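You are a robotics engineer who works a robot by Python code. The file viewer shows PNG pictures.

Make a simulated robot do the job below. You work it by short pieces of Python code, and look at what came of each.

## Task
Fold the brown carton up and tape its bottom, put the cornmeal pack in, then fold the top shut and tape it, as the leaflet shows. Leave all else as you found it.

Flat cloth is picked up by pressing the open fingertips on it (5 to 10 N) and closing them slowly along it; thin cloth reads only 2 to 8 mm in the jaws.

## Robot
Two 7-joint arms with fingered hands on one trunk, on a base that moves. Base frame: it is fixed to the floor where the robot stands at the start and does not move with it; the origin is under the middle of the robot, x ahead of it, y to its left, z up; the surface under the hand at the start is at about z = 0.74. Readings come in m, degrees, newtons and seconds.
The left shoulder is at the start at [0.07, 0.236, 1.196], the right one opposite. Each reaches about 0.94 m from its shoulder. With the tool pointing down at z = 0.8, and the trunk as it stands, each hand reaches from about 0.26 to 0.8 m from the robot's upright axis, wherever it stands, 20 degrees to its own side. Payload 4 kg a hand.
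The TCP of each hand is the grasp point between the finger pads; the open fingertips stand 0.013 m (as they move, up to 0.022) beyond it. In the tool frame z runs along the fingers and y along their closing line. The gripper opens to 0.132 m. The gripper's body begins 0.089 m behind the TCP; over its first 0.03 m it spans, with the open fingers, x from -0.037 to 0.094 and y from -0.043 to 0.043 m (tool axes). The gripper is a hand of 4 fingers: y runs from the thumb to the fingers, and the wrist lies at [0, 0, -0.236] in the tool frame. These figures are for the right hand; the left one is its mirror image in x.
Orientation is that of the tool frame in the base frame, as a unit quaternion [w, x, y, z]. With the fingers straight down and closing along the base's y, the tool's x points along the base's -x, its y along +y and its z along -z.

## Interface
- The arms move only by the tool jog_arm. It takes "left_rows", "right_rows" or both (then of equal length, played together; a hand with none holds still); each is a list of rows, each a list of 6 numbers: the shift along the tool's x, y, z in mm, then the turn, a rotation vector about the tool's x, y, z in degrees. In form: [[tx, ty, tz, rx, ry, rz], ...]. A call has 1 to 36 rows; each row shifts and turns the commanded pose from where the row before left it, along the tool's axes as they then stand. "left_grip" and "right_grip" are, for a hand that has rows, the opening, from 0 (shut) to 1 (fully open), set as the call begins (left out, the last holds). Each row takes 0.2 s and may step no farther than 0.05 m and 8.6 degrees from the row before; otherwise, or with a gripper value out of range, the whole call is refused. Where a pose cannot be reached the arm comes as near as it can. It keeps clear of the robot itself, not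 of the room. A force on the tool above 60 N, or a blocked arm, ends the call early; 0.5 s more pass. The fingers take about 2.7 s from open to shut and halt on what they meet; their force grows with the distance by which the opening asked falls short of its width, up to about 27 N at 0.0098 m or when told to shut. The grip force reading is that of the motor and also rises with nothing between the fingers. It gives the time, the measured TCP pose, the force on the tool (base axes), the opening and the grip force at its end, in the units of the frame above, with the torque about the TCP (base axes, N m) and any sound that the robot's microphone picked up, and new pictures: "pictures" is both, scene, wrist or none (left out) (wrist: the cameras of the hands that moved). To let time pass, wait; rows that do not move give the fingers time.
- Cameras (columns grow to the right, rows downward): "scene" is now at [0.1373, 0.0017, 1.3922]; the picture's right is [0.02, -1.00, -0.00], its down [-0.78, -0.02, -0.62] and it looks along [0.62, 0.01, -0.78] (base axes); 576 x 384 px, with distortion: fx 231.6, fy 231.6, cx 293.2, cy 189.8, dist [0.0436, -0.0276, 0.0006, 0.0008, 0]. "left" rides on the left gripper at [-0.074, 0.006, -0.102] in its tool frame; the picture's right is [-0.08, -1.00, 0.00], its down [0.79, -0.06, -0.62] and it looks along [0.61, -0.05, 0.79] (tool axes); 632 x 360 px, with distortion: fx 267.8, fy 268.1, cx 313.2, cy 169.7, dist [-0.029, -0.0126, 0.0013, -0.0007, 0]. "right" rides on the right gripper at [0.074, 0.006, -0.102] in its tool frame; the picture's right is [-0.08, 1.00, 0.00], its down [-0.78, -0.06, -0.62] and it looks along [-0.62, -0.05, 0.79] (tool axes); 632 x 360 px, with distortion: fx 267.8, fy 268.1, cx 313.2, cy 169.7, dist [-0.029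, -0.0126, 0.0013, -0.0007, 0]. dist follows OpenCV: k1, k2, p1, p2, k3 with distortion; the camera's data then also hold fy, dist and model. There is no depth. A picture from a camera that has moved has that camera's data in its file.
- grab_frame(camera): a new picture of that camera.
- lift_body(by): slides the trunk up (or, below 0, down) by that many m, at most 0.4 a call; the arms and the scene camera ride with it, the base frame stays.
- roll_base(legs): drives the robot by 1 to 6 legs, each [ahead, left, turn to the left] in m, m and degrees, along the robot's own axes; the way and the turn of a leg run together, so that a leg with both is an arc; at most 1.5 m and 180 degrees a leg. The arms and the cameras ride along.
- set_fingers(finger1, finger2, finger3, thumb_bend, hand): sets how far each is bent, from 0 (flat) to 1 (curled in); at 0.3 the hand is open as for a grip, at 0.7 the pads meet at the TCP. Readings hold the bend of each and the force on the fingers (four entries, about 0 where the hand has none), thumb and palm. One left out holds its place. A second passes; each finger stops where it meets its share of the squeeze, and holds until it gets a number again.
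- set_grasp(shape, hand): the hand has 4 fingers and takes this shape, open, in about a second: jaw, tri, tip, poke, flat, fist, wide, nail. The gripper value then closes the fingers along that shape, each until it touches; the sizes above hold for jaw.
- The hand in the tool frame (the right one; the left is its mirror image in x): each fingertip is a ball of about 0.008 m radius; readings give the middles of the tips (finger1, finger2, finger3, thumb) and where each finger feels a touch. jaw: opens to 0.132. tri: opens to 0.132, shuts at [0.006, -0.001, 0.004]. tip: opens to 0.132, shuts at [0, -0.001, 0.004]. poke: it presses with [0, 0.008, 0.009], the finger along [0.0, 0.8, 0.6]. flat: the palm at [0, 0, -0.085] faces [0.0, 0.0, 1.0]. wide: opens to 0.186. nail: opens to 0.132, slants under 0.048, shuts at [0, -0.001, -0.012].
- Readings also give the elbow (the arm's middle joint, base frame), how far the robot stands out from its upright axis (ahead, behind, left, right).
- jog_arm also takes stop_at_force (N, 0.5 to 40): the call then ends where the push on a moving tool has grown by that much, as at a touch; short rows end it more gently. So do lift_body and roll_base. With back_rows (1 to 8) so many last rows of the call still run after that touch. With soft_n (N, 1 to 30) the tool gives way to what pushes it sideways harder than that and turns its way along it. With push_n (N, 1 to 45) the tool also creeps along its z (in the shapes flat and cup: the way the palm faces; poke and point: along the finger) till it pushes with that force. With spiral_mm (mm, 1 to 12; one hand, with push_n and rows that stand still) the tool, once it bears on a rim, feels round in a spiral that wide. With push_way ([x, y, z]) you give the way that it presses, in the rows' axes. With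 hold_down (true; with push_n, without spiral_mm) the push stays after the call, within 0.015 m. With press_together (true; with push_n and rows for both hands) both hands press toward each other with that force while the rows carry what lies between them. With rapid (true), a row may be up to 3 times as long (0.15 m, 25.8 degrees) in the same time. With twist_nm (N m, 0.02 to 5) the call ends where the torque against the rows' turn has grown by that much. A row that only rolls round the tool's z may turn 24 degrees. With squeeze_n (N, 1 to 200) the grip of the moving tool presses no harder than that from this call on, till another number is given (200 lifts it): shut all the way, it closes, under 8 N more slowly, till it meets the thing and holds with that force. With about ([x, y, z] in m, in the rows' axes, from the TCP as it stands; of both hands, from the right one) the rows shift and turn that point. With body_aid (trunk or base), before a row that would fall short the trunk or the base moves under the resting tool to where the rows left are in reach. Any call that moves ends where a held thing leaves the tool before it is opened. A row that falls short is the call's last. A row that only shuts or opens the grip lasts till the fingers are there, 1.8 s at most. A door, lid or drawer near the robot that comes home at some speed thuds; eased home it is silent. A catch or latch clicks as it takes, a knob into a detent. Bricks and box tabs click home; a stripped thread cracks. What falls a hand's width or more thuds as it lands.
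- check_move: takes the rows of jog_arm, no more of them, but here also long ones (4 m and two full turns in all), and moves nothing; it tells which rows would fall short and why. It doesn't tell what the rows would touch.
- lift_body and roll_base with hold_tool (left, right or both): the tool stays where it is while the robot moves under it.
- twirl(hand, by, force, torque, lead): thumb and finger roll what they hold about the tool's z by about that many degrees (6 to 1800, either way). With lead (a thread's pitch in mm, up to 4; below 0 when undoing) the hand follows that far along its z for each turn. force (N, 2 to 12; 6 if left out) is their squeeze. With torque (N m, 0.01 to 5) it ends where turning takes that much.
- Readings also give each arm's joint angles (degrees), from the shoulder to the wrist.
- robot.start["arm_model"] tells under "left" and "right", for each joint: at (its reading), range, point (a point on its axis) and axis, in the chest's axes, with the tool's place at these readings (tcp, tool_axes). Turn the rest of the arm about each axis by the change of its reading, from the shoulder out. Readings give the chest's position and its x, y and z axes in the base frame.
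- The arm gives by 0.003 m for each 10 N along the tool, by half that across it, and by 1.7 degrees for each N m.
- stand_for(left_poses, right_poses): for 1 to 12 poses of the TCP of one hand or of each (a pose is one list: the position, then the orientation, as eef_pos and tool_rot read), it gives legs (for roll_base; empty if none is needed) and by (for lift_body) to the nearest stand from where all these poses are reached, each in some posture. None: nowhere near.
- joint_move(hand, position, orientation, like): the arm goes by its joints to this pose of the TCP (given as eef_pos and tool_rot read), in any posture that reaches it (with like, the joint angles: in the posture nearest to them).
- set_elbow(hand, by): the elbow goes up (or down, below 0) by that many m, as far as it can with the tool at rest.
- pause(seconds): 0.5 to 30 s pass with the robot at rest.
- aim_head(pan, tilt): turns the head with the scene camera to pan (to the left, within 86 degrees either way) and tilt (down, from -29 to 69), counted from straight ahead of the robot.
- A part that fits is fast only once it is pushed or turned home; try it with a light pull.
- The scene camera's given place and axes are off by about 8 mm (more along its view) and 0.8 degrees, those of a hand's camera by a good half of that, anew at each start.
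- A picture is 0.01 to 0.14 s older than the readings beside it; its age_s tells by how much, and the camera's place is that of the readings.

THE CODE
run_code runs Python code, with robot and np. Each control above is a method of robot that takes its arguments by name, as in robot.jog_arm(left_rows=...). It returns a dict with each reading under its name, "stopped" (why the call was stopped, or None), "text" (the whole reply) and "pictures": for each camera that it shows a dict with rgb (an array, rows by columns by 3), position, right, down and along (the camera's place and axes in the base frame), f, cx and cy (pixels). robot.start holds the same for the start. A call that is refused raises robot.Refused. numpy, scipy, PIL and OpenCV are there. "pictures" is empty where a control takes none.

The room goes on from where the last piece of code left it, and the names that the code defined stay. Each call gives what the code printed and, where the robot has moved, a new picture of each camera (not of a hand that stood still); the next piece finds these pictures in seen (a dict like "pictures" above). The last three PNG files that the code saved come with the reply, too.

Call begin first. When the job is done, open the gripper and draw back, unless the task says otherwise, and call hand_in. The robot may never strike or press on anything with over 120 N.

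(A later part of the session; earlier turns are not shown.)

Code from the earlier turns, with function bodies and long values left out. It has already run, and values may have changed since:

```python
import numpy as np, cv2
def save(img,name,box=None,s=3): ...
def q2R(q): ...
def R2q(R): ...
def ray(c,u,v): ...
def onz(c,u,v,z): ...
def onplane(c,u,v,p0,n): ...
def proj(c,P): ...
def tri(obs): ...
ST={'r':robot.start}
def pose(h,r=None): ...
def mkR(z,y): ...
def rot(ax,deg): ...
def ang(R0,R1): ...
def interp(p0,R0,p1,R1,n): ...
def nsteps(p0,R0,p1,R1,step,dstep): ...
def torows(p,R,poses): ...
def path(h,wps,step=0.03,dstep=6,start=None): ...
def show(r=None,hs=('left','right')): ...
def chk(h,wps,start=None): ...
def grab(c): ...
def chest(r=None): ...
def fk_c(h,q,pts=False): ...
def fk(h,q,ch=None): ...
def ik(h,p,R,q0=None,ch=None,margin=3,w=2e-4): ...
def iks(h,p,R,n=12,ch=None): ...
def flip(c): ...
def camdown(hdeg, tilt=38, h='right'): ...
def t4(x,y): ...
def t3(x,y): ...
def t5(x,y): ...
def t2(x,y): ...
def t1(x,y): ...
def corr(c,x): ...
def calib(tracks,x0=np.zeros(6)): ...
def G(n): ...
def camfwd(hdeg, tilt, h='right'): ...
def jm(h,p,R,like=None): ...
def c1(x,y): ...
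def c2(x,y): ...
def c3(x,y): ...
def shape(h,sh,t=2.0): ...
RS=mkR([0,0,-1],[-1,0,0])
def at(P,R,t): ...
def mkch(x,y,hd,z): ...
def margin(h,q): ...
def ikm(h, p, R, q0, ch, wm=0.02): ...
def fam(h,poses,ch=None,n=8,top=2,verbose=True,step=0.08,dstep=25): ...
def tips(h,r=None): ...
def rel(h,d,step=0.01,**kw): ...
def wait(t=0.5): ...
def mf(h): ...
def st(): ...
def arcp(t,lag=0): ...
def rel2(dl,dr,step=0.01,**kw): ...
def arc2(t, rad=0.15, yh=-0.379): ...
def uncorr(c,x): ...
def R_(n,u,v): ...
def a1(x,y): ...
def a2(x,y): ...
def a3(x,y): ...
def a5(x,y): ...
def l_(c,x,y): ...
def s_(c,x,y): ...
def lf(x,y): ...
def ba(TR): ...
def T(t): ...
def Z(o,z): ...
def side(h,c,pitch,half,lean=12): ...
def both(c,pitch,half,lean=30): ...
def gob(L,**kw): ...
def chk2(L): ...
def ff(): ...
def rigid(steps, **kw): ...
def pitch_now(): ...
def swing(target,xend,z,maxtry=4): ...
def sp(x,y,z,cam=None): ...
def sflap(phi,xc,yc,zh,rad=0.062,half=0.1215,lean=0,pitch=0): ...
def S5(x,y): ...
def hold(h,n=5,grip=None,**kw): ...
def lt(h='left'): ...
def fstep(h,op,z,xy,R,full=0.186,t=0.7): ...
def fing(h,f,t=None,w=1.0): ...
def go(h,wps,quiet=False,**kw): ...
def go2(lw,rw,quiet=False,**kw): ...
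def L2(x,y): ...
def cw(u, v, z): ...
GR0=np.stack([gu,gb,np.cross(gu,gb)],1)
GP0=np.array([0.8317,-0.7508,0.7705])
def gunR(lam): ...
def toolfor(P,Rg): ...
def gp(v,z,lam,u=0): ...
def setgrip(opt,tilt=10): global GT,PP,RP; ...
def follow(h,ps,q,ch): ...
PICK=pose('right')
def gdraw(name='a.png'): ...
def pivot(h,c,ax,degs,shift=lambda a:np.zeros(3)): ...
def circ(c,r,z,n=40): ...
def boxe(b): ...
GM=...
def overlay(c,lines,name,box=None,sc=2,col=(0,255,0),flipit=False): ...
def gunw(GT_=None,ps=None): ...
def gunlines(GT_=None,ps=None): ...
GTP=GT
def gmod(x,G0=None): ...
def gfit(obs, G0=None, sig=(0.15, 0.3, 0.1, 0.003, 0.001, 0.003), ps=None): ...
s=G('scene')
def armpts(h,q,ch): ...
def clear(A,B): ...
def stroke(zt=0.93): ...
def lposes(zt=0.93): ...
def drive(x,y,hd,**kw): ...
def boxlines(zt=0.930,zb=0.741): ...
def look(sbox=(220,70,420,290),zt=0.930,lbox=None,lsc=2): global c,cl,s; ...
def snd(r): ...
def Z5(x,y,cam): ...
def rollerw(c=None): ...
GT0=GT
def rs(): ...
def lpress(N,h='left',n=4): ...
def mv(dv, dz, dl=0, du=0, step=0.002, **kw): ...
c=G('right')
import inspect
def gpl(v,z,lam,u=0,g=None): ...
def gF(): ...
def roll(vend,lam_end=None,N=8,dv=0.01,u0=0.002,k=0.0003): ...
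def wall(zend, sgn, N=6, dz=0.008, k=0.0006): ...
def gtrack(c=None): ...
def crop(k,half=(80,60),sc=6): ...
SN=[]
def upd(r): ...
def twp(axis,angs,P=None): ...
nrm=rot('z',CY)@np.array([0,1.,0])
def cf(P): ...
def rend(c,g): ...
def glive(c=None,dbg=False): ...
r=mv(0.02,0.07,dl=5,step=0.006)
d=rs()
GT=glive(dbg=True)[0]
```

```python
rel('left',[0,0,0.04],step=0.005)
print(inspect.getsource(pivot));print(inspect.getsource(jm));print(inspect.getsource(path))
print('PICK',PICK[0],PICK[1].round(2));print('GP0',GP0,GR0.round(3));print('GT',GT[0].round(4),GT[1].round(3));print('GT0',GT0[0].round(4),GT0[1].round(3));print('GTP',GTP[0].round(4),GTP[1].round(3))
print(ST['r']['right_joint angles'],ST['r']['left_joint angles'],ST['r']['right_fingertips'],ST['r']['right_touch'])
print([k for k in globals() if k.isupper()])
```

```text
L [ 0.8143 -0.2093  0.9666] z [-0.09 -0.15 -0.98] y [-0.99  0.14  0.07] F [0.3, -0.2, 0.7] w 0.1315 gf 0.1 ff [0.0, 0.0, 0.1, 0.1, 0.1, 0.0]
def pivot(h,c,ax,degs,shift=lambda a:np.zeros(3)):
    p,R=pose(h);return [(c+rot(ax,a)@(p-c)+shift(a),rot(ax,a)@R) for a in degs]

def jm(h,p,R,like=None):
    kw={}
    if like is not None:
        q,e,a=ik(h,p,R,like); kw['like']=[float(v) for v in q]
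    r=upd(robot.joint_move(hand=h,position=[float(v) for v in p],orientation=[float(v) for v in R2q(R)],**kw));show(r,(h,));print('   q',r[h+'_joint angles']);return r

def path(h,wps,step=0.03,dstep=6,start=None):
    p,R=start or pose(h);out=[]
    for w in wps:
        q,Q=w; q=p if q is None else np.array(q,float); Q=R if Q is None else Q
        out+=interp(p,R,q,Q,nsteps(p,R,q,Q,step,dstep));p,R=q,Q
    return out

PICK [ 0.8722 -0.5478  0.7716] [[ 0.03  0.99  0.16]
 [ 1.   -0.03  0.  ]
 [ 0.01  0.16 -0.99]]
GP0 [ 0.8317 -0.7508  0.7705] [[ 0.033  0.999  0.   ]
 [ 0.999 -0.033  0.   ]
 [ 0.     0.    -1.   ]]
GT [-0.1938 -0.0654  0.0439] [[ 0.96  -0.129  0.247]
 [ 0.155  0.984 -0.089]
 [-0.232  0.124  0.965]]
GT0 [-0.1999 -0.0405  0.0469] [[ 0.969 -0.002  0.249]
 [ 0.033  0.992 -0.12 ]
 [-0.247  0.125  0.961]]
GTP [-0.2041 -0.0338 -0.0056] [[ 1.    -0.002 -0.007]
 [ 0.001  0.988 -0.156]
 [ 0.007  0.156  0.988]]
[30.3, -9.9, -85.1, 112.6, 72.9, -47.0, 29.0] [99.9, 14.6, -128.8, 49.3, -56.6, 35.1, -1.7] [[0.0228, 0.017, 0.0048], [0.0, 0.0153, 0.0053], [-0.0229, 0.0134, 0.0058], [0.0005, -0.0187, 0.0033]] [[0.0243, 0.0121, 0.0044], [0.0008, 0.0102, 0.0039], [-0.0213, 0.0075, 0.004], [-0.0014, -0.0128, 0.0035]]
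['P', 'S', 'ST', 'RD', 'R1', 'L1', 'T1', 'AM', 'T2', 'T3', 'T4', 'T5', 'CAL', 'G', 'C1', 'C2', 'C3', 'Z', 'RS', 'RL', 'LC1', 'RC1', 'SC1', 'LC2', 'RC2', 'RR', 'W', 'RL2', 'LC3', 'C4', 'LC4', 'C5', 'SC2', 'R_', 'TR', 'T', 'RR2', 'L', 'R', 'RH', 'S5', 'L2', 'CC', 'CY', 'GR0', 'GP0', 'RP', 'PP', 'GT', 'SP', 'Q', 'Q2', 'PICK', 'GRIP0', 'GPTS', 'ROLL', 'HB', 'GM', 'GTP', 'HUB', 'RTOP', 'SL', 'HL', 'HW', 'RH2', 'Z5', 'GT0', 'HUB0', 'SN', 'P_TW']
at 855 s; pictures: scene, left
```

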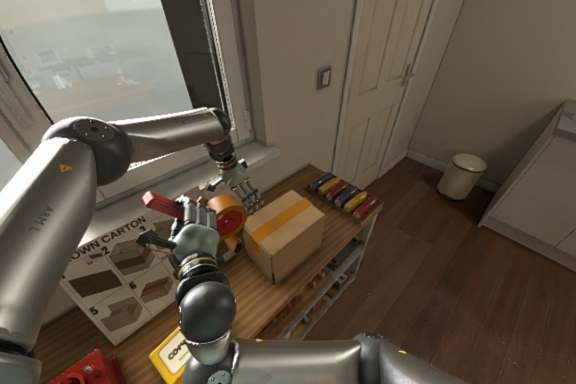

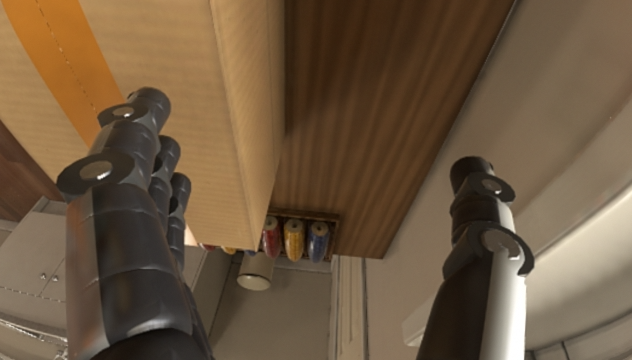

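```python
ax=rot('z',-6.3)@np.array([1.,0,0]);NOSE=np.array([0.832,-0.755,0.742])
def ghome(phi,lift=0,dx=0,dy=0,yaw=0):
    Q=rot('z',yaw)@rot(ax,phi);return NOSE+Q@(GP0-NOSE)+[dx,dy,lift],Q@GR0
def th(*a,**k): return toolfor(*ghome(*a,**k))
for phi in (0,15,30,50,70,90):
    p,R=th(phi);P,Rg=ghome(phi);print(phi,p.round(3),'z',R[:,2].round(2),'wrist',(p-0.236*R[:,2]).round(3),'roller',P.round(3),'handle end',(P+Rg@[0.292,0.034,0]).round(3))
LAY=[th(80,0.16,-0.18,0.15,-50),th(70,0.12,-0.08,0.05,-20),th(55,0.05),th(50),th(25),th(0)]
for stand in [(0.16,-0.277,-4.4,1.22),(0.14,-0.35,-10,1.22),(0.15,-0.3,-25,1.22),(0.16,-0.277,-4.4,1.31)]:
    print(stand);o=fam('right',LAY,mkch(*stand),n=10,top=3)
```

```text
0 [ 0.872 -0.546  0.771] z [ 0.12 -0.24 -0.96] wrist [ 0.845 -0.49   0.998] roller [ 0.832 -0.751  0.77 ] handle end [ 0.875 -0.46   0.77 ]
15 [ 0.871 -0.56   0.825] z [ 0.14  0.02 -0.99] wrist [ 0.837 -0.565  1.058] roller [ 0.831 -0.758  0.771] handle end [ 0.873 -0.478  0.847]
30 [ 0.868 -0.588  0.873] z [ 0.17  0.27 -0.95] wrist [ 0.827 -0.653  1.097] roller [ 0.83  -0.766  0.769] handle end [ 0.869 -0.514  0.916]
50 [ 0.862 -0.643  0.923] z [ 0.21  0.58 -0.79] wrist [ 0.813 -0.779  1.11 ] roller [ 0.829 -0.774  0.763] handle end [ 0.861 -0.588  0.989]
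70 [ 0.854 -0.711  0.952] z [ 0.23  0.81 -0.54] wrist [ 0.799 -0.903  1.079] roller [ 0.828 -0.78   0.756] handle end [ 0.851 -0.682  1.032]
90 [ 0.846 -0.785  0.955] z [ 0.25  0.94 -0.22] wrist [ 0.788 -1.008  1.007] roller [ 0.828 -0.783  0.746] handle end [ 0.84  -0.785  1.04 ]
(0.16, -0.277, -4.4, 1.22)
   m1 [ -7.  63.  32. 135. -58.  -8. 165.] [  83.   -5. -146.   23.  -58.   30.  123.] elb [ 0.2  -0.83  1.08] [ 0.55 -0.49  1.15]
   m1 [ 72. 101. -70. 136. -22.  -4. 171.] [  83.   -5. -146.   23.  -58.   30.  123.] elb [ 0.15 -0.86  1.24] [ 0.55 -0.49  1.15]
(0.14, -0.35, -10, 1.22)
   none
(0.15, -0.3, -25, 1.22)
   none
(0.16, -0.277, -4.4, 1.31)
   none
at 855 s; pictures: none, as the robot has not moved
```

```python
print(ST['r']['stands out'])
def layend(dy=0.012):
    p,R=th(14,dy=dy);p0,R0=th(0,dy=dy);return (p0,R)
LAY=[th(80,0.16,-0.18,0.15,-50),th(70,0.12,-0.08,0.05,-20),th(55,0.05,dy=0.012),th(50,dy=0.012),th(30,dy=0.012),th(14,dy=0.012),layend()]
for stand in [(0.16,-0.277,-4.4,1.22),(0.16,-0.35,10,1.22),(0.15,-0.45,20,1.22),(0.15,-0.45,20,1.32),(0.14,-0.55,20,1.25),(0.14,-0.55,40,1.25)]:
    print(stand);o=fam('right',LAY,mkch(*stand),n=10,top=3)
```

```text
[0.789, 0.288, 0.384, 0.3]
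(0.16, -0.277, -4.4, 1.22)
   m7 [ -7.  63.  32. 135. -58.  -8. 165.] [  83.    7. -121.   31.  -59.   20.  114.] elb [ 0.2  -0.83  1.08] [ 0.55 -0.56  1.17]
   m1 [ 72. 101. -70. 136. -22.  -4. 171.] [  83.    7. -121.   31.  -59.   20.  114.] elb [ 0.15 -0.86  1.24] [ 0.55 -0.56  1.17]
(0.16, -0.35, 10, 1.22)
   none
(0.15, -0.45, 20, 1.22)
   none
(0.15, -0.45, 20, 1.32)
   none
(0.14, -0.55, 20, 1.25)
   none
(0.14, -0.55, 40, 1.25)
   none
at 855 s; pictures: none, as the robot has not moved
```

```python
def ghome(phi,lift=0,dx=0,dy=0,yaw=0,rl=0):
    Q=rot('z',yaw)@rot(ax,phi)@rot(GR0[:,0],rl);return NOSE+Q@(GP0-NOSE)+[dx,dy,lift],Q@GR0
LAY=[th(50,0.10,dy=0.012,rl=-15),th(45,dy=0.012,rl=-15),th(30,dy=0.012,rl=-8),th(14,dy=0.012),layend()]
for p,R in LAY: print(p.round(3),R[:,2].round(2),'wz',(R@GT[1])[2,2].round(2))
import time;t0=time.time()
for stand in [(0.16,-0.277,-4.4,1.22),(0.16,-0.35,10,1.22),(0.15,-0.45,20,1.22),(0.15,-0.45,20,1.32),(0.14,-0.55,20,1.25),(0.16,-0.3,15,1.25)]:
    print(stand);o=fam('right',LAY,mkch(*stand),n=8,top=3)
print(time.time()-t0)
```

```text
[ 0.852 -0.636  1.028] [ 0.45  0.51 -0.73] wz -0.61
[ 0.854 -0.621  0.918] [ 0.44  0.45 -0.78] wz -0.67
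[ 0.863 -0.578  0.877] [ 0.3   0.25 -0.92] wz -0.85
[ 0.871 -0.547  0.821] [ 0.14  0.   -0.99] wz -0.97
[ 0.872 -0.534  0.771] [ 0.14  0.   -0.99] wz -0.97
(0.16, -0.277, -4.4, 1.22)
   m23 [ 95.  53. -91.  70. -57.  26. 117.] [  83.    7. -121.   31.  -59.   20.  114.] elb [ 0.42 -0.79  1.24] [ 0.55 -0.56  1.17]
(0.16, -0.35, 10, 1.22)
   m22 [ 76.  75. -65.  91. -62.  13. 125.] [  89.   30. -119.   62.  -57.    7.  131.] elb [ 0.44 -0.87  1.21] [ 0.6  -0.66  1.2 ]
(0.15, -0.45, 20, 1.22)
   m21 [ 53.  82. -41. 104. -61.   4. 137.] [  89.   34. -119.   67.  -58.    4.  141.] elb [ 0.48 -0.94  1.2 ] [ 0.64 -0.71  1.2 ]
   m5 [ 130.    7.  128.  102.   71.   -1. -165.] [  92.  -17.  124.   69.   53.    8. -131.] elb [ 0.57 -0.62  1.43] [ 0.59 -0.46  1.21]
(0.15, -0.45, 20, 1.32)
   m22 [ 34.  80. -38. 102. -47.   1. 131.] [  72.   29. -106.   50.  -55.   -3.  129.] elb [ 0.47 -0.95  1.27] [ 0.63 -0.68  1.22]
   m20 [ 21.  74. -18. 101. -55.  -2. 127.] [  71.   29. -104.   50.  -56.   -4.  127.] elb [ 0.47 -0.94  1.23] [ 0.63 -0.68  1.21]
   m4 [ 114.    8.  128.   98.   75.  -14. -168.] [  78.  -13.  121.   53.   48.    5. -123.] elb [ 0.62 -0.61  1.44] [ 0.59 -0.49  1.23]
(0.14, -0.55, 20, 1.25)
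   m22 [ 64.  70. -55. 104. -59.  -7. 143.] [  83.   16. -119.   47.  -58.    9.  142.] elb [ 0.52 -1.    1.2 ] [ 0.63 -0.7   1.2 ]
   m1 [  36.   -6.   25.  107.   33. -114.  -24.] [ 40.  -3.  -6.  55.  38. -87. -17.] elb [ 0.49 -0.65  0.99] [ 0.51 -0.64  1.  ]
(0.16, -0.3, 15, 1.25)
   m22 [ 42.  85. -35.  89. -60.  17. 118.] [  84.   43. -116.   65.  -55.    3.  125.] elb [ 0.43 -0.83  1.23] [ 0.6  -0.65  1.21]
   m1 [ 125.   24.  127.   86.   74.    8. -170.] [  87.   -8.  121.   65.   54.    4. -142.] elb [ 0.58 -0.6   1.41] [ 0.62 -0.4   1.22]
6.866146087646484
at 855 s; pictures: none, as the robot has not moved
```

```python
W=[gp(0.10,0.985,20,u=-0.04),gp(0.0,1.0,10,u=-0.08),gp(-0.12,1.0,5,u=-0.10)]
r=chk('right',W)
if 'fall short' not in r['text']:
    go('right',W,step=0.015,dstep=3);print(ST['r']['right_joint angles'])
    X,Y,H=ST['r']['robot x, y, heading']
    def rf(x,y,z): 
        X,Y,H=ST['r']['robot x, y, heading'];return rot('z',H)@np.array([x,y,z])+[X,Y,0]
    Wl=[(pose('left')[0]+[-0.03,0.03,0.06],None),(np.array([0.72,0.0,1.10]),rot('z',-20)@RS),(rf(0.42,0.28,1.10),rot('z',-30)@RS)]
    r=chk('left',Wl)
    if 'fall short' not in r['text']: go('left',Wl,step=0.03,grip=0.5);print(ST['r']['left_joint angles'])
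rs()
```

```text
every row is in reach
right fingertips at the last pose, as now bent (base frame): [[0.553, -0.385, 1.236], [0.547, -0.386, 1.213], [0.541, -0.389, 1.191], [0.553, -0.354, 1.206]]
R [ 0.5451 -0.371   1.2104] z [ 0.94 -0.27 -0.22] y [-0.21 -0.95  0.25] F [-1.2, -0.8, -4.5] w 0.0181 gf 27.0 ff [11.3, 8.7, 5.1, 0.0, 25.4, 0.1]
[32.1, 17.0, 2.6, 112.5, -66.6, -34.7, 133.7]
every row is in reach
left fingertips at the last pose, as now bent (base frame): [[0.649, 0.137, 1.096], [0.637, 0.117, 1.096], [0.626, 0.097, 1.096], [0.767, 0.042, 1.097]]
L [0.7009 0.0767 1.1002] z [ 0.  0. -1.] y [-0.87  0.5   0.  ] F [-1.2, 0.0, 1.2] w 0.0657 gf 0.1 ff [0.0, 0.0, 0.0, 0.0, 0.0, 0.0]
[135.0, 53.7, -124.2, 127.9, -77.6, 21.8, 1.6]
cmd [-0.119  1.002] roller [-0.1065 -0.1282  1.0017] lam 8 (al -1.3 be 4.7) F [0.3 0.1 0. ] T [ 0.14  0.03 -0.01] ff [11.0, 8.6, 5.3] | FL [ 0.6 -0.1  0.1]
at 866 s; pictures: scene, right, left
```

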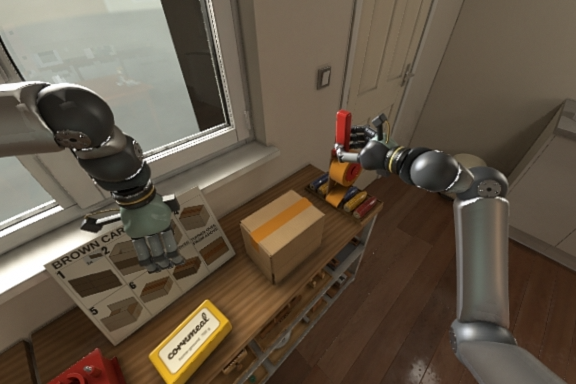

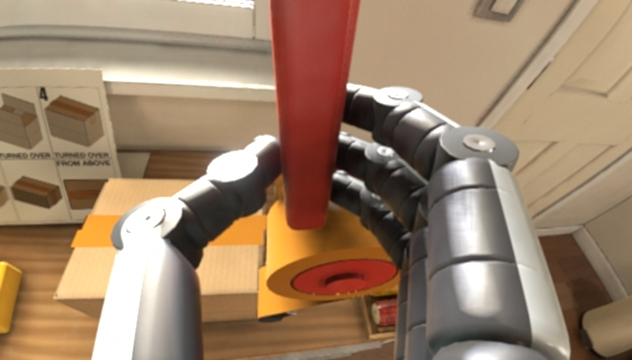

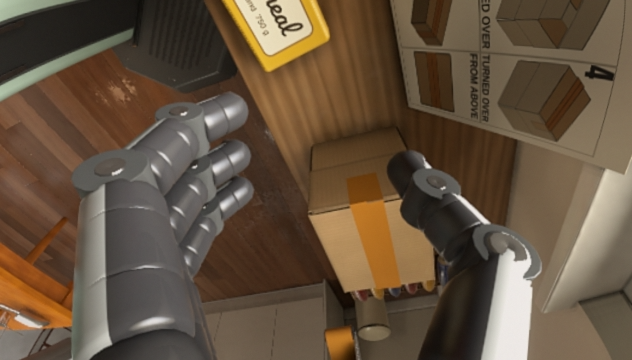

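```python
drive(0.17,0.0,-52.7);drive(0.155,-0.277,-52.7)
def toR(ps,stand):
    # pose given for a future stand -> the same pose relative to the robot as it stands now
    X,Y,H=ST['r']['robot x, y, heading'];Q=rot('z',H-stand[2]);return (Q@(ps[0]-[stand[0],stand[1],0])+[X,Y,0],Q@ps[1])
def fromR(ps,stand):
    X,Y,H=ST['r']['robot x, y, heading'];Q=rot('z',stand[2]-H);return (Q@(ps[0]-[X,Y,0])+[stand[0],stand[1],0],Q@ps[1])
STD=(0.16,-0.277,-4.4)
A0=fromR(pose('right'),STD);print(A0[0],A0[1][:,2])
PRE=[th(80,0.22,-0.12,0.12,-50),th(62,0.18,-0.07,0.06,-25,rl=-5),th(50,0.12,dy=0.012,rl=-15)]
q=np.array(ST['r']['right_joint angles']);ch=mkch(*STD,1.27)
for p,R in path('right',PRE+LAY[1:],0.08,15,start=A0):
    for k in range(2): q,e,a=ikm('right',p,R,q,ch)
    print(p.round(2),R[:,2].round(2),'wz %.2f'%(R@GT[1])[2,2],q.round(0),round(e,4),'m%.0f'%margin('right',q))
```

```text
[0.1763, 0.0013, -52.8] None
[0.1442, -0.2739, -53.0] None
[ 0.8357 -0.4456  1.2114] [ 0.8266  0.5203 -0.2144]
[ 0.8  -0.51  1.2 ] [ 0.83  0.48 -0.27] wz -0.05 [ 36.  44.  -8. 117. -59. -22. 154.] 0.0 m18
[ 0.76 -0.58  1.19] [ 0.84  0.43 -0.33] wz -0.11 [ 27.  55.   0. 121. -59. -15. 158.] 0.0 m14
[ 0.73 -0.64  1.18] [ 0.84  0.39 -0.39] wz -0.17 [ 12.  64.  15. 121. -59.  -7. 159.] 0.0 m13
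[ 0.77 -0.64  1.15] [ 0.72  0.47 -0.51] wz -0.32 [ 42.  70. -21. 106. -58.   4. 150.] 0.0 m22
[ 0.81 -0.64  1.12] [ 0.58  0.51 -0.64] wz -0.46 [ 83.  66. -70.  89. -57.  16. 141.] 0.0 m27
[ 0.83 -0.64  1.09] [ 0.51  0.52 -0.68] wz -0.53 [ 90.  61. -83.  80. -54.  21. 129.] 0.0 m30
[ 0.85 -0.64  1.05] [ 0.45  0.51 -0.73] wz -0.61 [ 92.  54. -91.  70. -54.  25. 117.] 0.0 m30
[ 0.85 -0.63  0.98] [ 0.44  0.48 -0.76] wz -0.64 [ 86.  52. -93.  71. -48.  21. 116.] 0.0 m36
[ 0.85 -0.62  0.92] [ 0.44  0.45 -0.78] wz -0.67 [ 81.  50. -94.  69. -43.  18. 114.] 0.0 m41
[ 0.86 -0.6   0.9 ] [ 0.37  0.36 -0.86] wz -0.77 [ 83.  43. -98.  65. -48.  13. 114.] 0.0 m36
[ 0.86 -0.58  0.88] [ 0.3   0.25 -0.92] wz -0.85 [  85.   35. -102.   60.  -52.   11.  114.] 0.0 m32
[ 0.87 -0.56  0.85] [ 0.22  0.13 -0.97] wz -0.92 [  87.   24. -112.   51.  -54.   13.  115.] 0.0 m30
[ 0.87 -0.55  0.82] [ 0.14  0.   -0.99] wz -0.97 [  83.    9. -120.   31.  -59.   19.  112.] 0.0 m25
[ 0.87 -0.53  0.77] [ 0.14  0.   -0.99] wz -0.97 [  78.    1. -136.   22.  -48.   31.  121.] 0.0002 m11
at 871 s; pictures: scene, right, left
```

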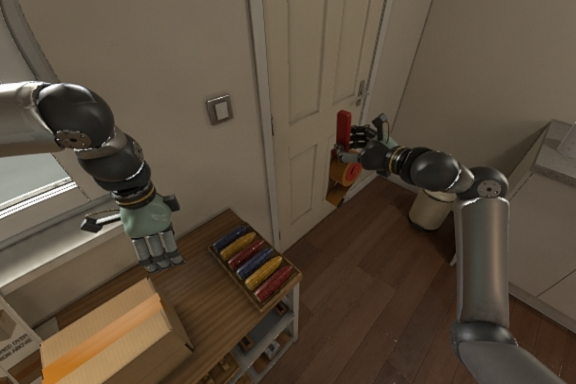

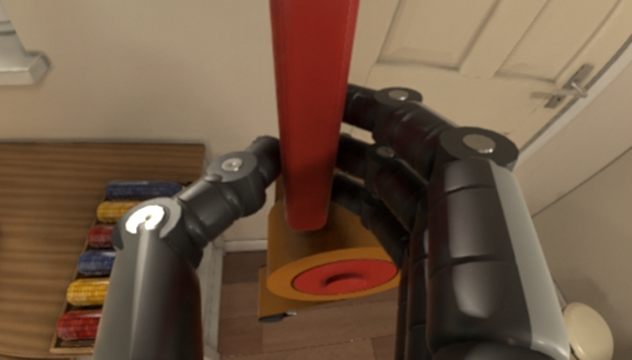

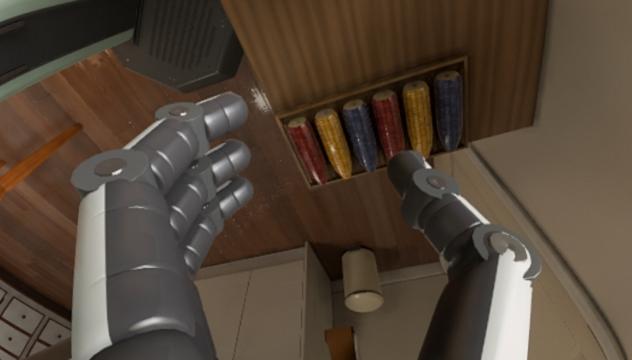

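```python
STD=(0.16,-0.29,0.0)
W=[toR(PRE[0],STD)];r=chk('right',W)
if 'fall short' not in r['text']:
    go('right',W,step=0.02,dstep=3)
    drive(0.1442,-0.2739,0.0);drive(*STD)
    upd(robot.aim_head(pan=-25,tilt=42))
    r=upd(robot.lift_body(by=1.23-ST['r']['chest position'][2],hold_tool='both'));print(r['stopped'],r['chest position'],r['right_joint angles'])
    GT=glive(dbg=True)[0]
    PRE=[th(62,0.18,-0.07,0.06,-25,rl=-5),th(50,0.12,dy=0.012,rl=-15)]
    LAY=[th(45,dy=0.012,rl=-15),th(30,dy=0.012,rl=-8),th(14,dy=0.012),layend()]
    chk('right',PRE+LAY)
```

```text
every row is in reach
right fingertips at the last pose, as now bent (base frame): [[0.211, -0.958, 1.198], [0.201, -0.958, 1.177], [0.191, -0.958, 1.157], [0.211, -0.927, 1.17]]
R [ 0.2034 -0.9403  1.1752] z [ 0.82 -0.44 -0.38] y [-0.37 -0.9   0.24] F [-0.8, 0.3, -4.6] w 0.0174 gf 27.0 ff [11.0, 8.1, 5.0, 0.1, 24.4, 0.0]
[0.1485, -0.2764, 2.4] None
[0.1594, -0.2888, -0.3] None
None [0.1611, -0.2914, 1.2318] [13.4, 59.3, 29.7, 125.7, -74.6, -7.9, 165.2]
blob 263 308 30 8 127 -> 273.8 312.5 hub -0.1 2.7 roller [0.1 4.2]
every row is in reach
right fingertips at the last pose, as now bent (base frame): [[0.89, -0.511, 0.767], [0.888, -0.534, 0.767], [0.888, -0.557, 0.768], [0.855, -0.534, 0.765]]
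at 883 s; pictures: scene, right, left
```

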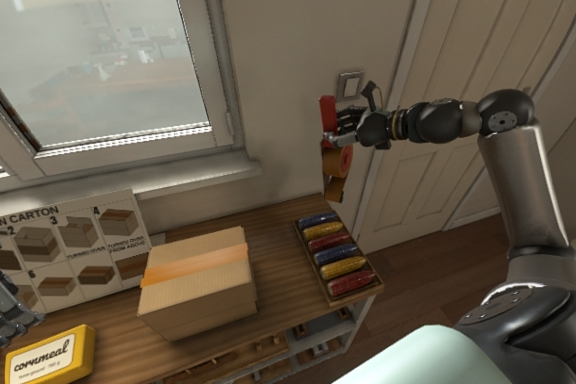

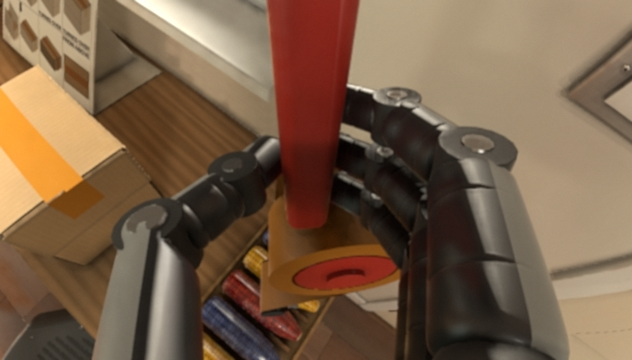

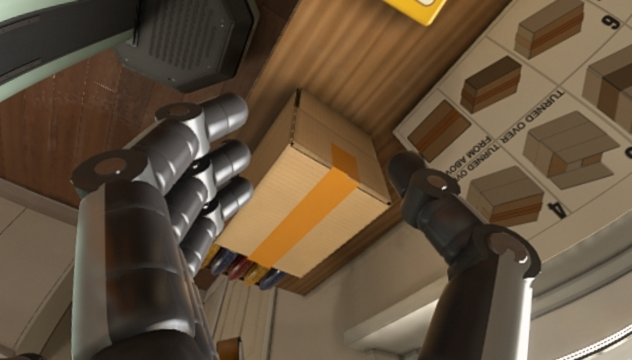

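```python
c=G('right');save(c['rgb'],'b.png',(0,130,170,270),7);cTail=c
go('right',PRE,step=0.015,dstep=2.5,stop_at_force=5);print(ST['r']['right_joint angles'])
GT=glive(dbg=True)[0]
def homelines(dy=0): return [GP0+[0,dy,0]+L@GR0.T for L in GM]
c=G('right');s=G('scene');overlay(c,gunlines()+homelines(),'a.png');overlay(s,gunlines()+homelines(),'c.png',(230,100,420,300),5)
```

```text
R [ 0.8529 -0.6345  1.0465] z [ 0.45  0.5  -0.74] y [ 0.89 -0.28  0.35] F [0.4, -0.3, -4.4] w 0.0182 gf 26.7 ff [11.2, 7.4, 6.4, 0.0, 25.8, 0.0]
[78.2, 57.3, -58.6, 73.4, -73.5, 11.2, 116.2]
blob 266 290 24 7 89 -> 276.8 293.5 hub 6.1 2.0 roller [5.  3.5]
at 891 s; pictures: scene, right, b.png, a.png, c.png
```

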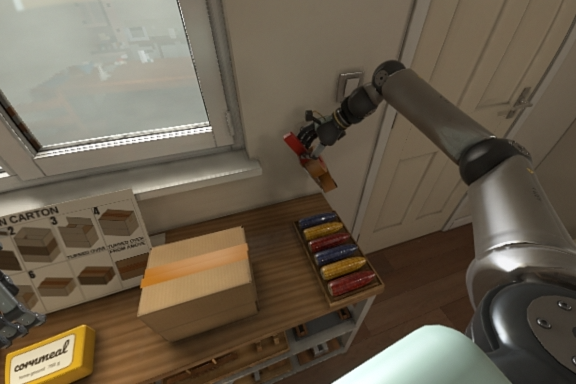

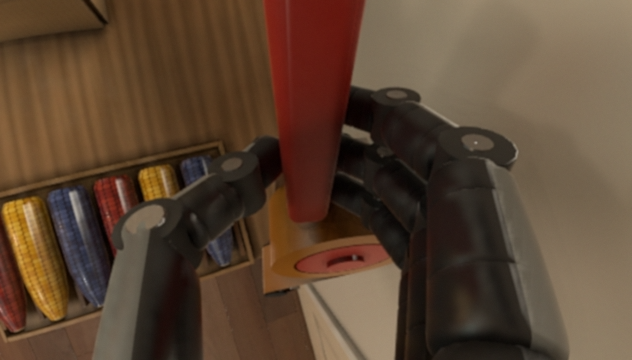

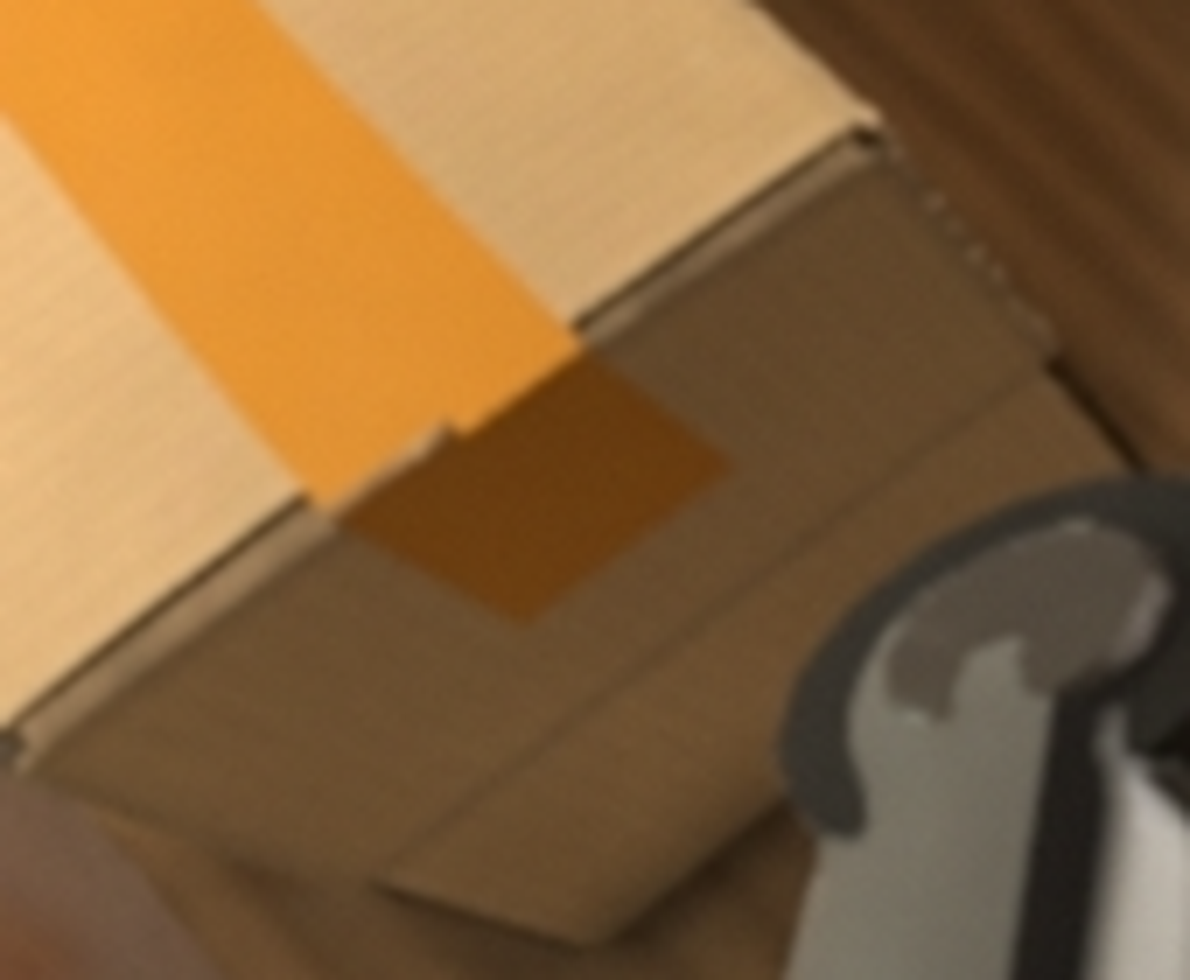

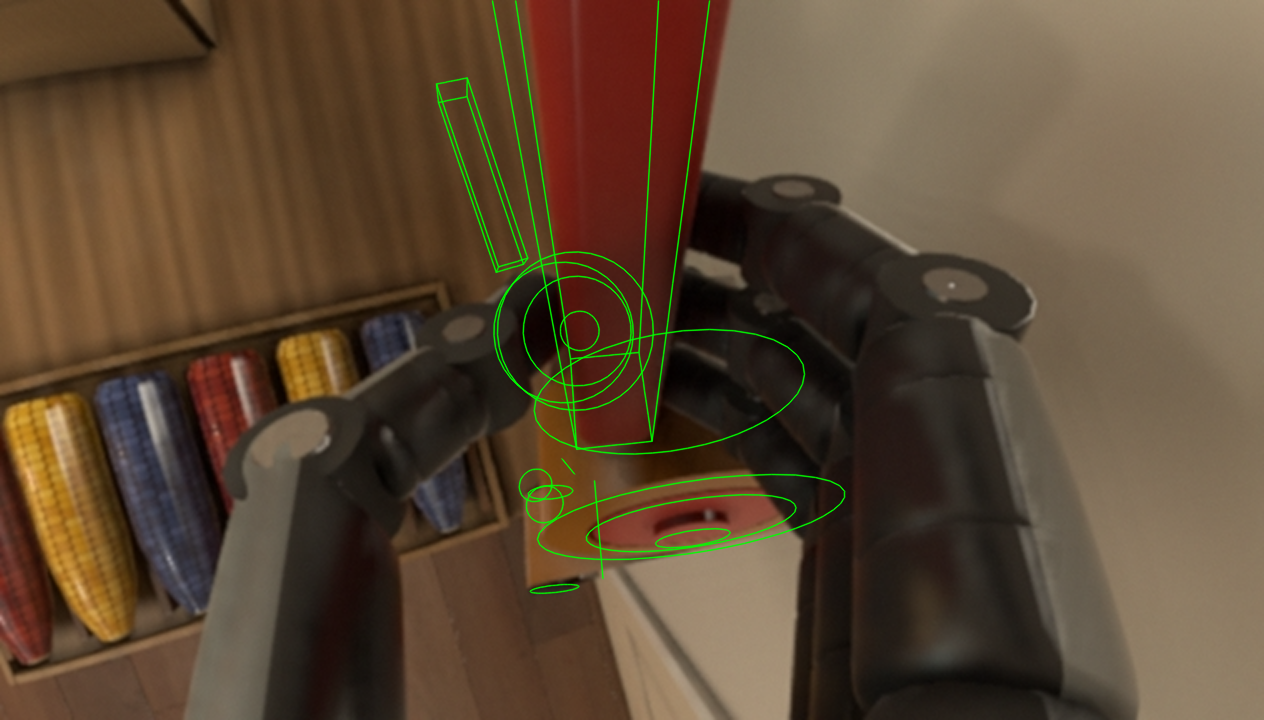

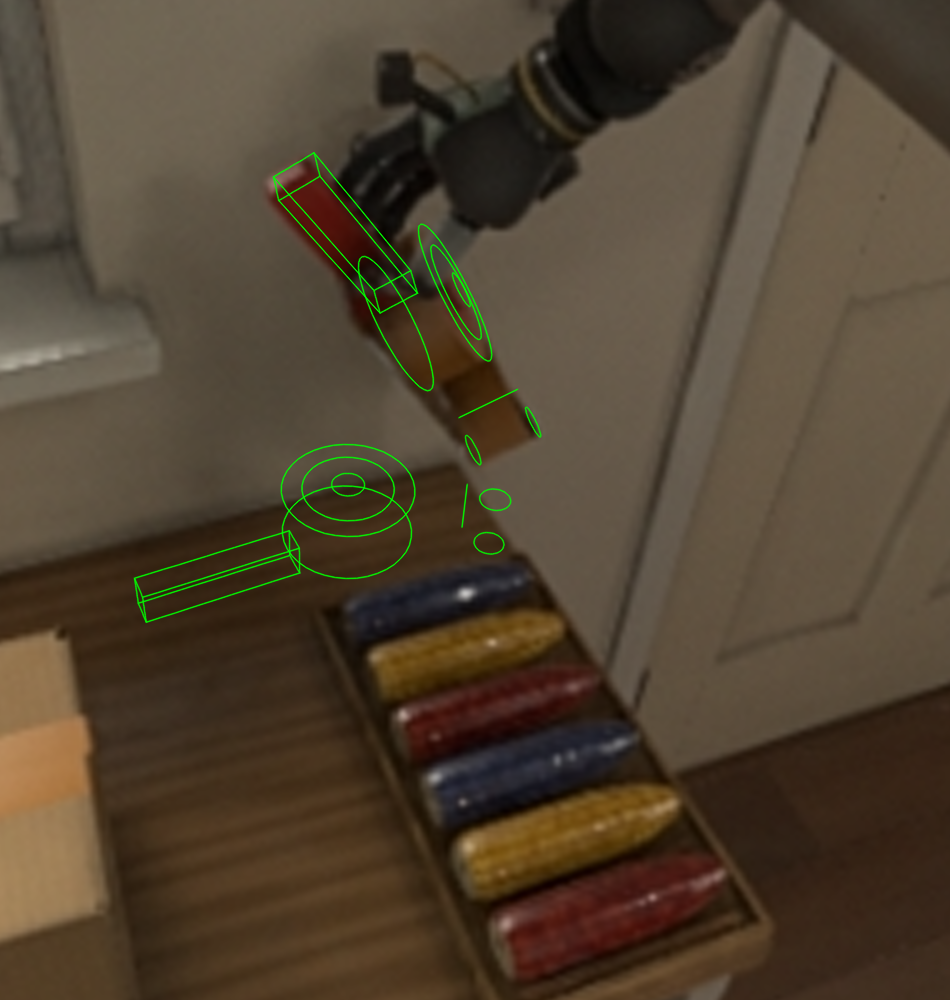

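```python
for nm,(x,y) in dict(t1=(735,462),t2=(525,628),top=(585,350),hinge=(800,545)).items():
    print(nm,cf(onplane(cTail,x/7,130+y/7,cw(0,-0.1225,0.9),nrm)).round(4))
DX,DY=-0.017,0.225
def layend(dx,dy,yaw=0):
    p,R=th(16,dx=dx,dy=dy,yaw=yaw);p0,R0=th(0,dx=dx,dy=dy,yaw=yaw);return (p0,R)
W=[th(48,0.12,dx=DX-0.01,dy=DY,rl=-15),th(45,0.03,dx=DX,dy=DY,rl=-15)]
r=chk('right',W+[th(45,0,dx=DX,dy=DY,rl=-15),th(30,dx=DX,dy=DY,rl=-8),th(16,dx=DX,dy=DY),layend(DX,DY)])
if 'fall short' not in r['text']:
    go('right',W,step=0.012,dstep=2.5,stop_at_force=4);print(ST['r']['right_joint angles'])
    GT=glive(dbg=True)[0];print(gunw()[0],ghome(45,0.03,dx=DX,dy=DY,rl=-15)[0])
def homelines(dx=0,dy=0): return [GP0+[dx,dy,0]+L@GR0.T for L in GM]
c=G('right');s=G('scene');overlay(c,gunlines()+homelines(DX,DY),'a.png');overlay(s,gunlines()+homelines(DX,DY),'c.png',(170,100,360,300),5)
```

```text
t1 [ 0.0235 -0.1225  0.8675]
t2 [-0.0248 -0.1225  0.8667]
top [ 0.0226 -0.1225  0.9233]
hinge [ 0.0182 -0.1225  0.8278]
every row is in reach
right fingertips at the last pose, as now bent (base frame): [[0.872, -0.299, 0.767], [0.871, -0.322, 0.768], [0.87, -0.345, 0.77], [0.838, -0.323, 0.766]]
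R [ 0.8381 -0.4096  0.947 ] z [ 0.43  0.35 -0.83] y [ 0.9  -0.24  0.37] F [-1.2, -0.7, -4.6] w 0.0169 gf 27.1 ff [9.8, 6.8, 6.9, 0.1, 24.3, 0.1]
[75.7, 39.5, -71.0, 91.5, -65.3, -15.6, 142.2]
blob 268 273 17 4 42 -> 278.8 273.5 hub 12.0 3.1 roller [10.8  3. ]
[ 0.8168 -0.5365  0.7811] [ 0.8051 -0.5459  0.7939]
at 904 s; pictures: scene, right, a.png, c.png
```

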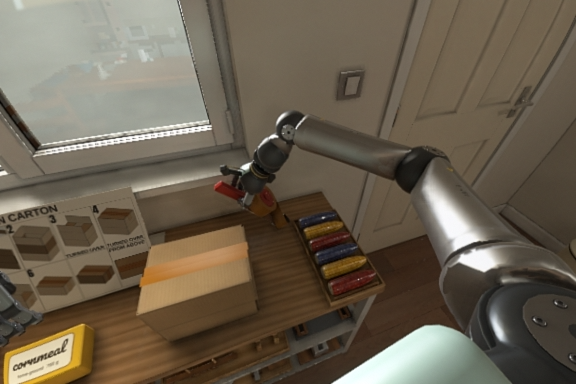

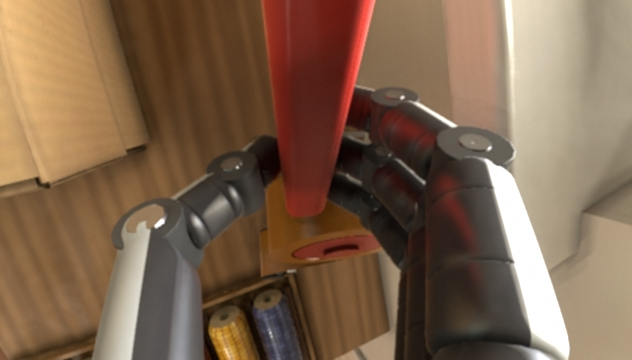

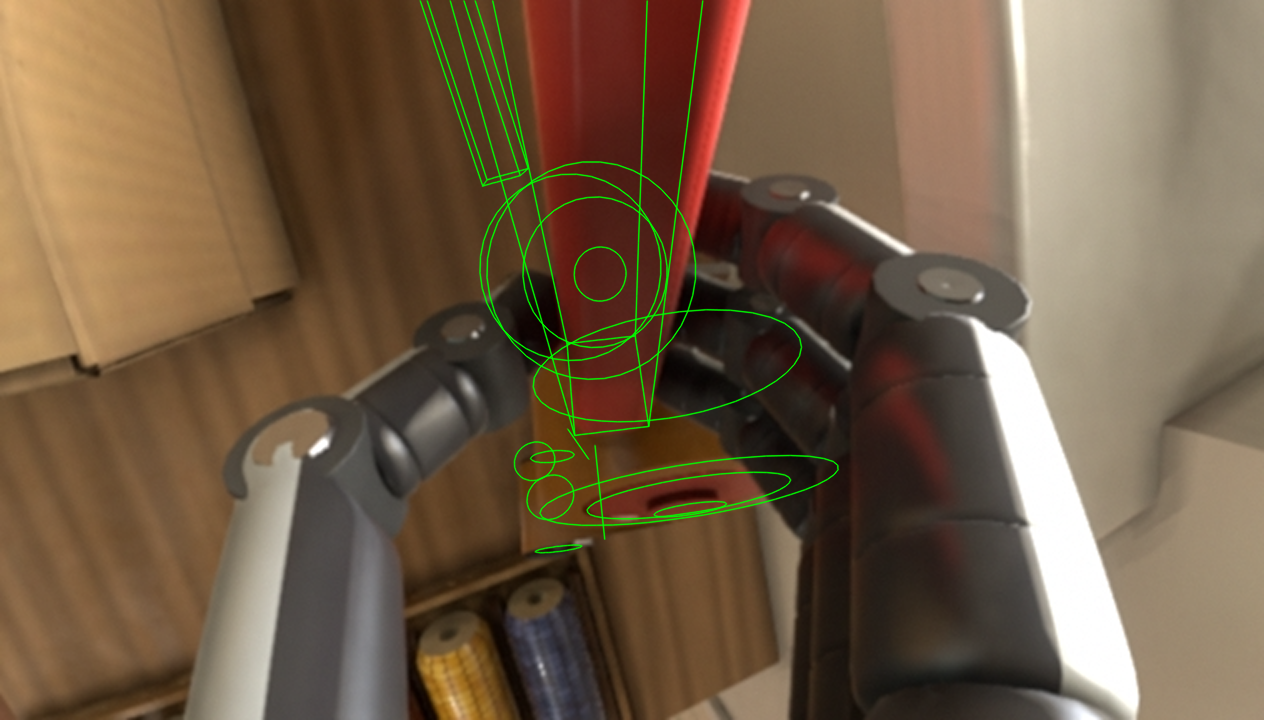

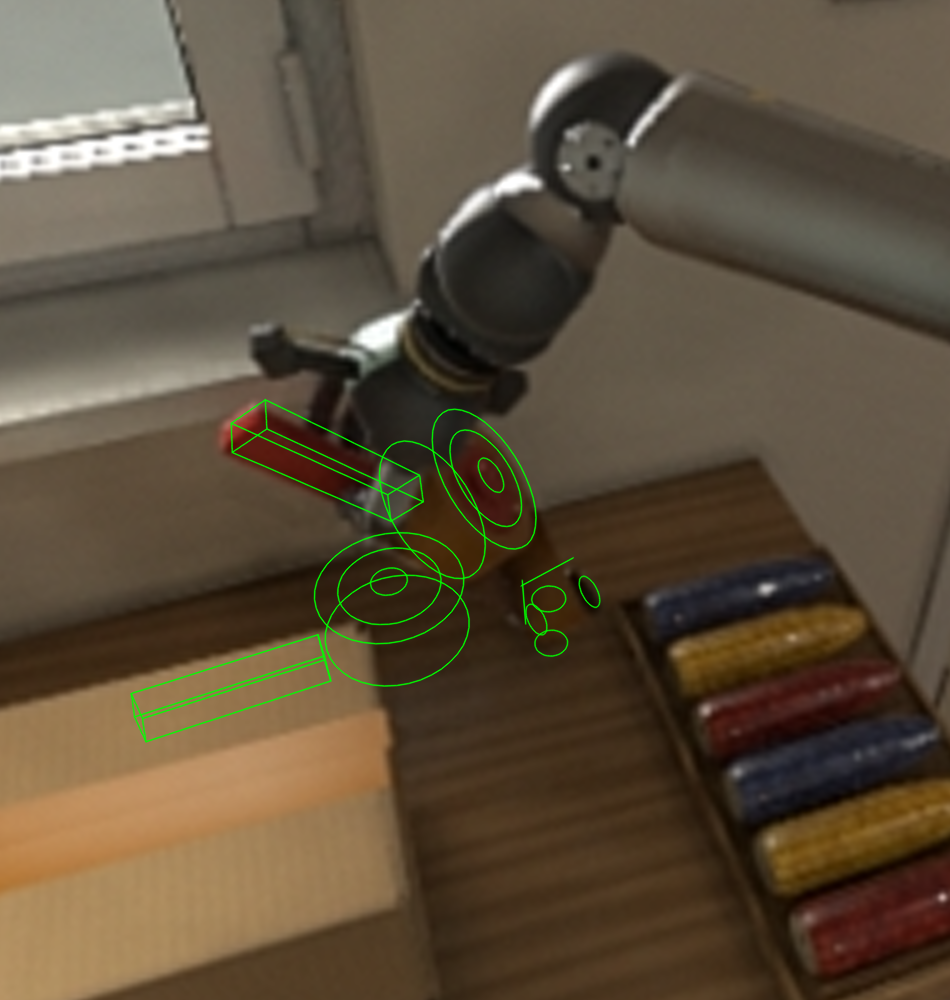

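```python
r=rel('right',[0,0,-0.03],step=0.002,stop_at_force=1.5);wait(0.5);print(mf('right'))
g,al,be=glive(dbg=True);P,Rg=gunw(g);print(P,np.degrees(np.arcsin(Rg[2,0])),Rg.round(2))
def gt(al,be): return gmod(np.r_[np.radians([0,al,be]),0,0,0],GT0)
def thg(g,*a,**k):
    P,Rg=ghome(*a,**k);R=Rg@g[1].T;return (P-R@g[0],R)
P0=ghome(50,dx=DX,dy=DY,rl=-15)[0];print(P0,P-P0)
c=G('right');s=G('scene');overlay(c,gunlines(g)+homelines(DX,DY),'a.png');overlay(s,gunlines(g)+homelines(DX,DY),'c.png',(170,100,360,300),5)
```

```text
STOPPED: stopped in row 12 (right hand): the force on the tool changed by as much as was asked; the commanded pose now lies on the row's line, as far along as the tool got
R [ 0.838  -0.4074  0.9282] z [ 0.44  0.35 -0.83] y [ 0.9  -0.24  0.37] F [-0.2, 0.2, -3.8] w 0.017 gf 26.9 ff [10.5, 7.5, 7.3, 0.0, 25.7, 0.0]
[0.13, 0.71, -3.5]
no roller
[ 0.8203 -0.5329  0.7611] 50.3923160505331 [[-0.08  0.95  0.32]
 [ 0.63 -0.2   0.75]
 [ 0.77  0.26 -0.58]]
[ 0.8049 -0.5477  0.7624] [ 0.0154  0.0148 -0.0013]
at 907 s; pictures: scene, right, a.png, c.png
```

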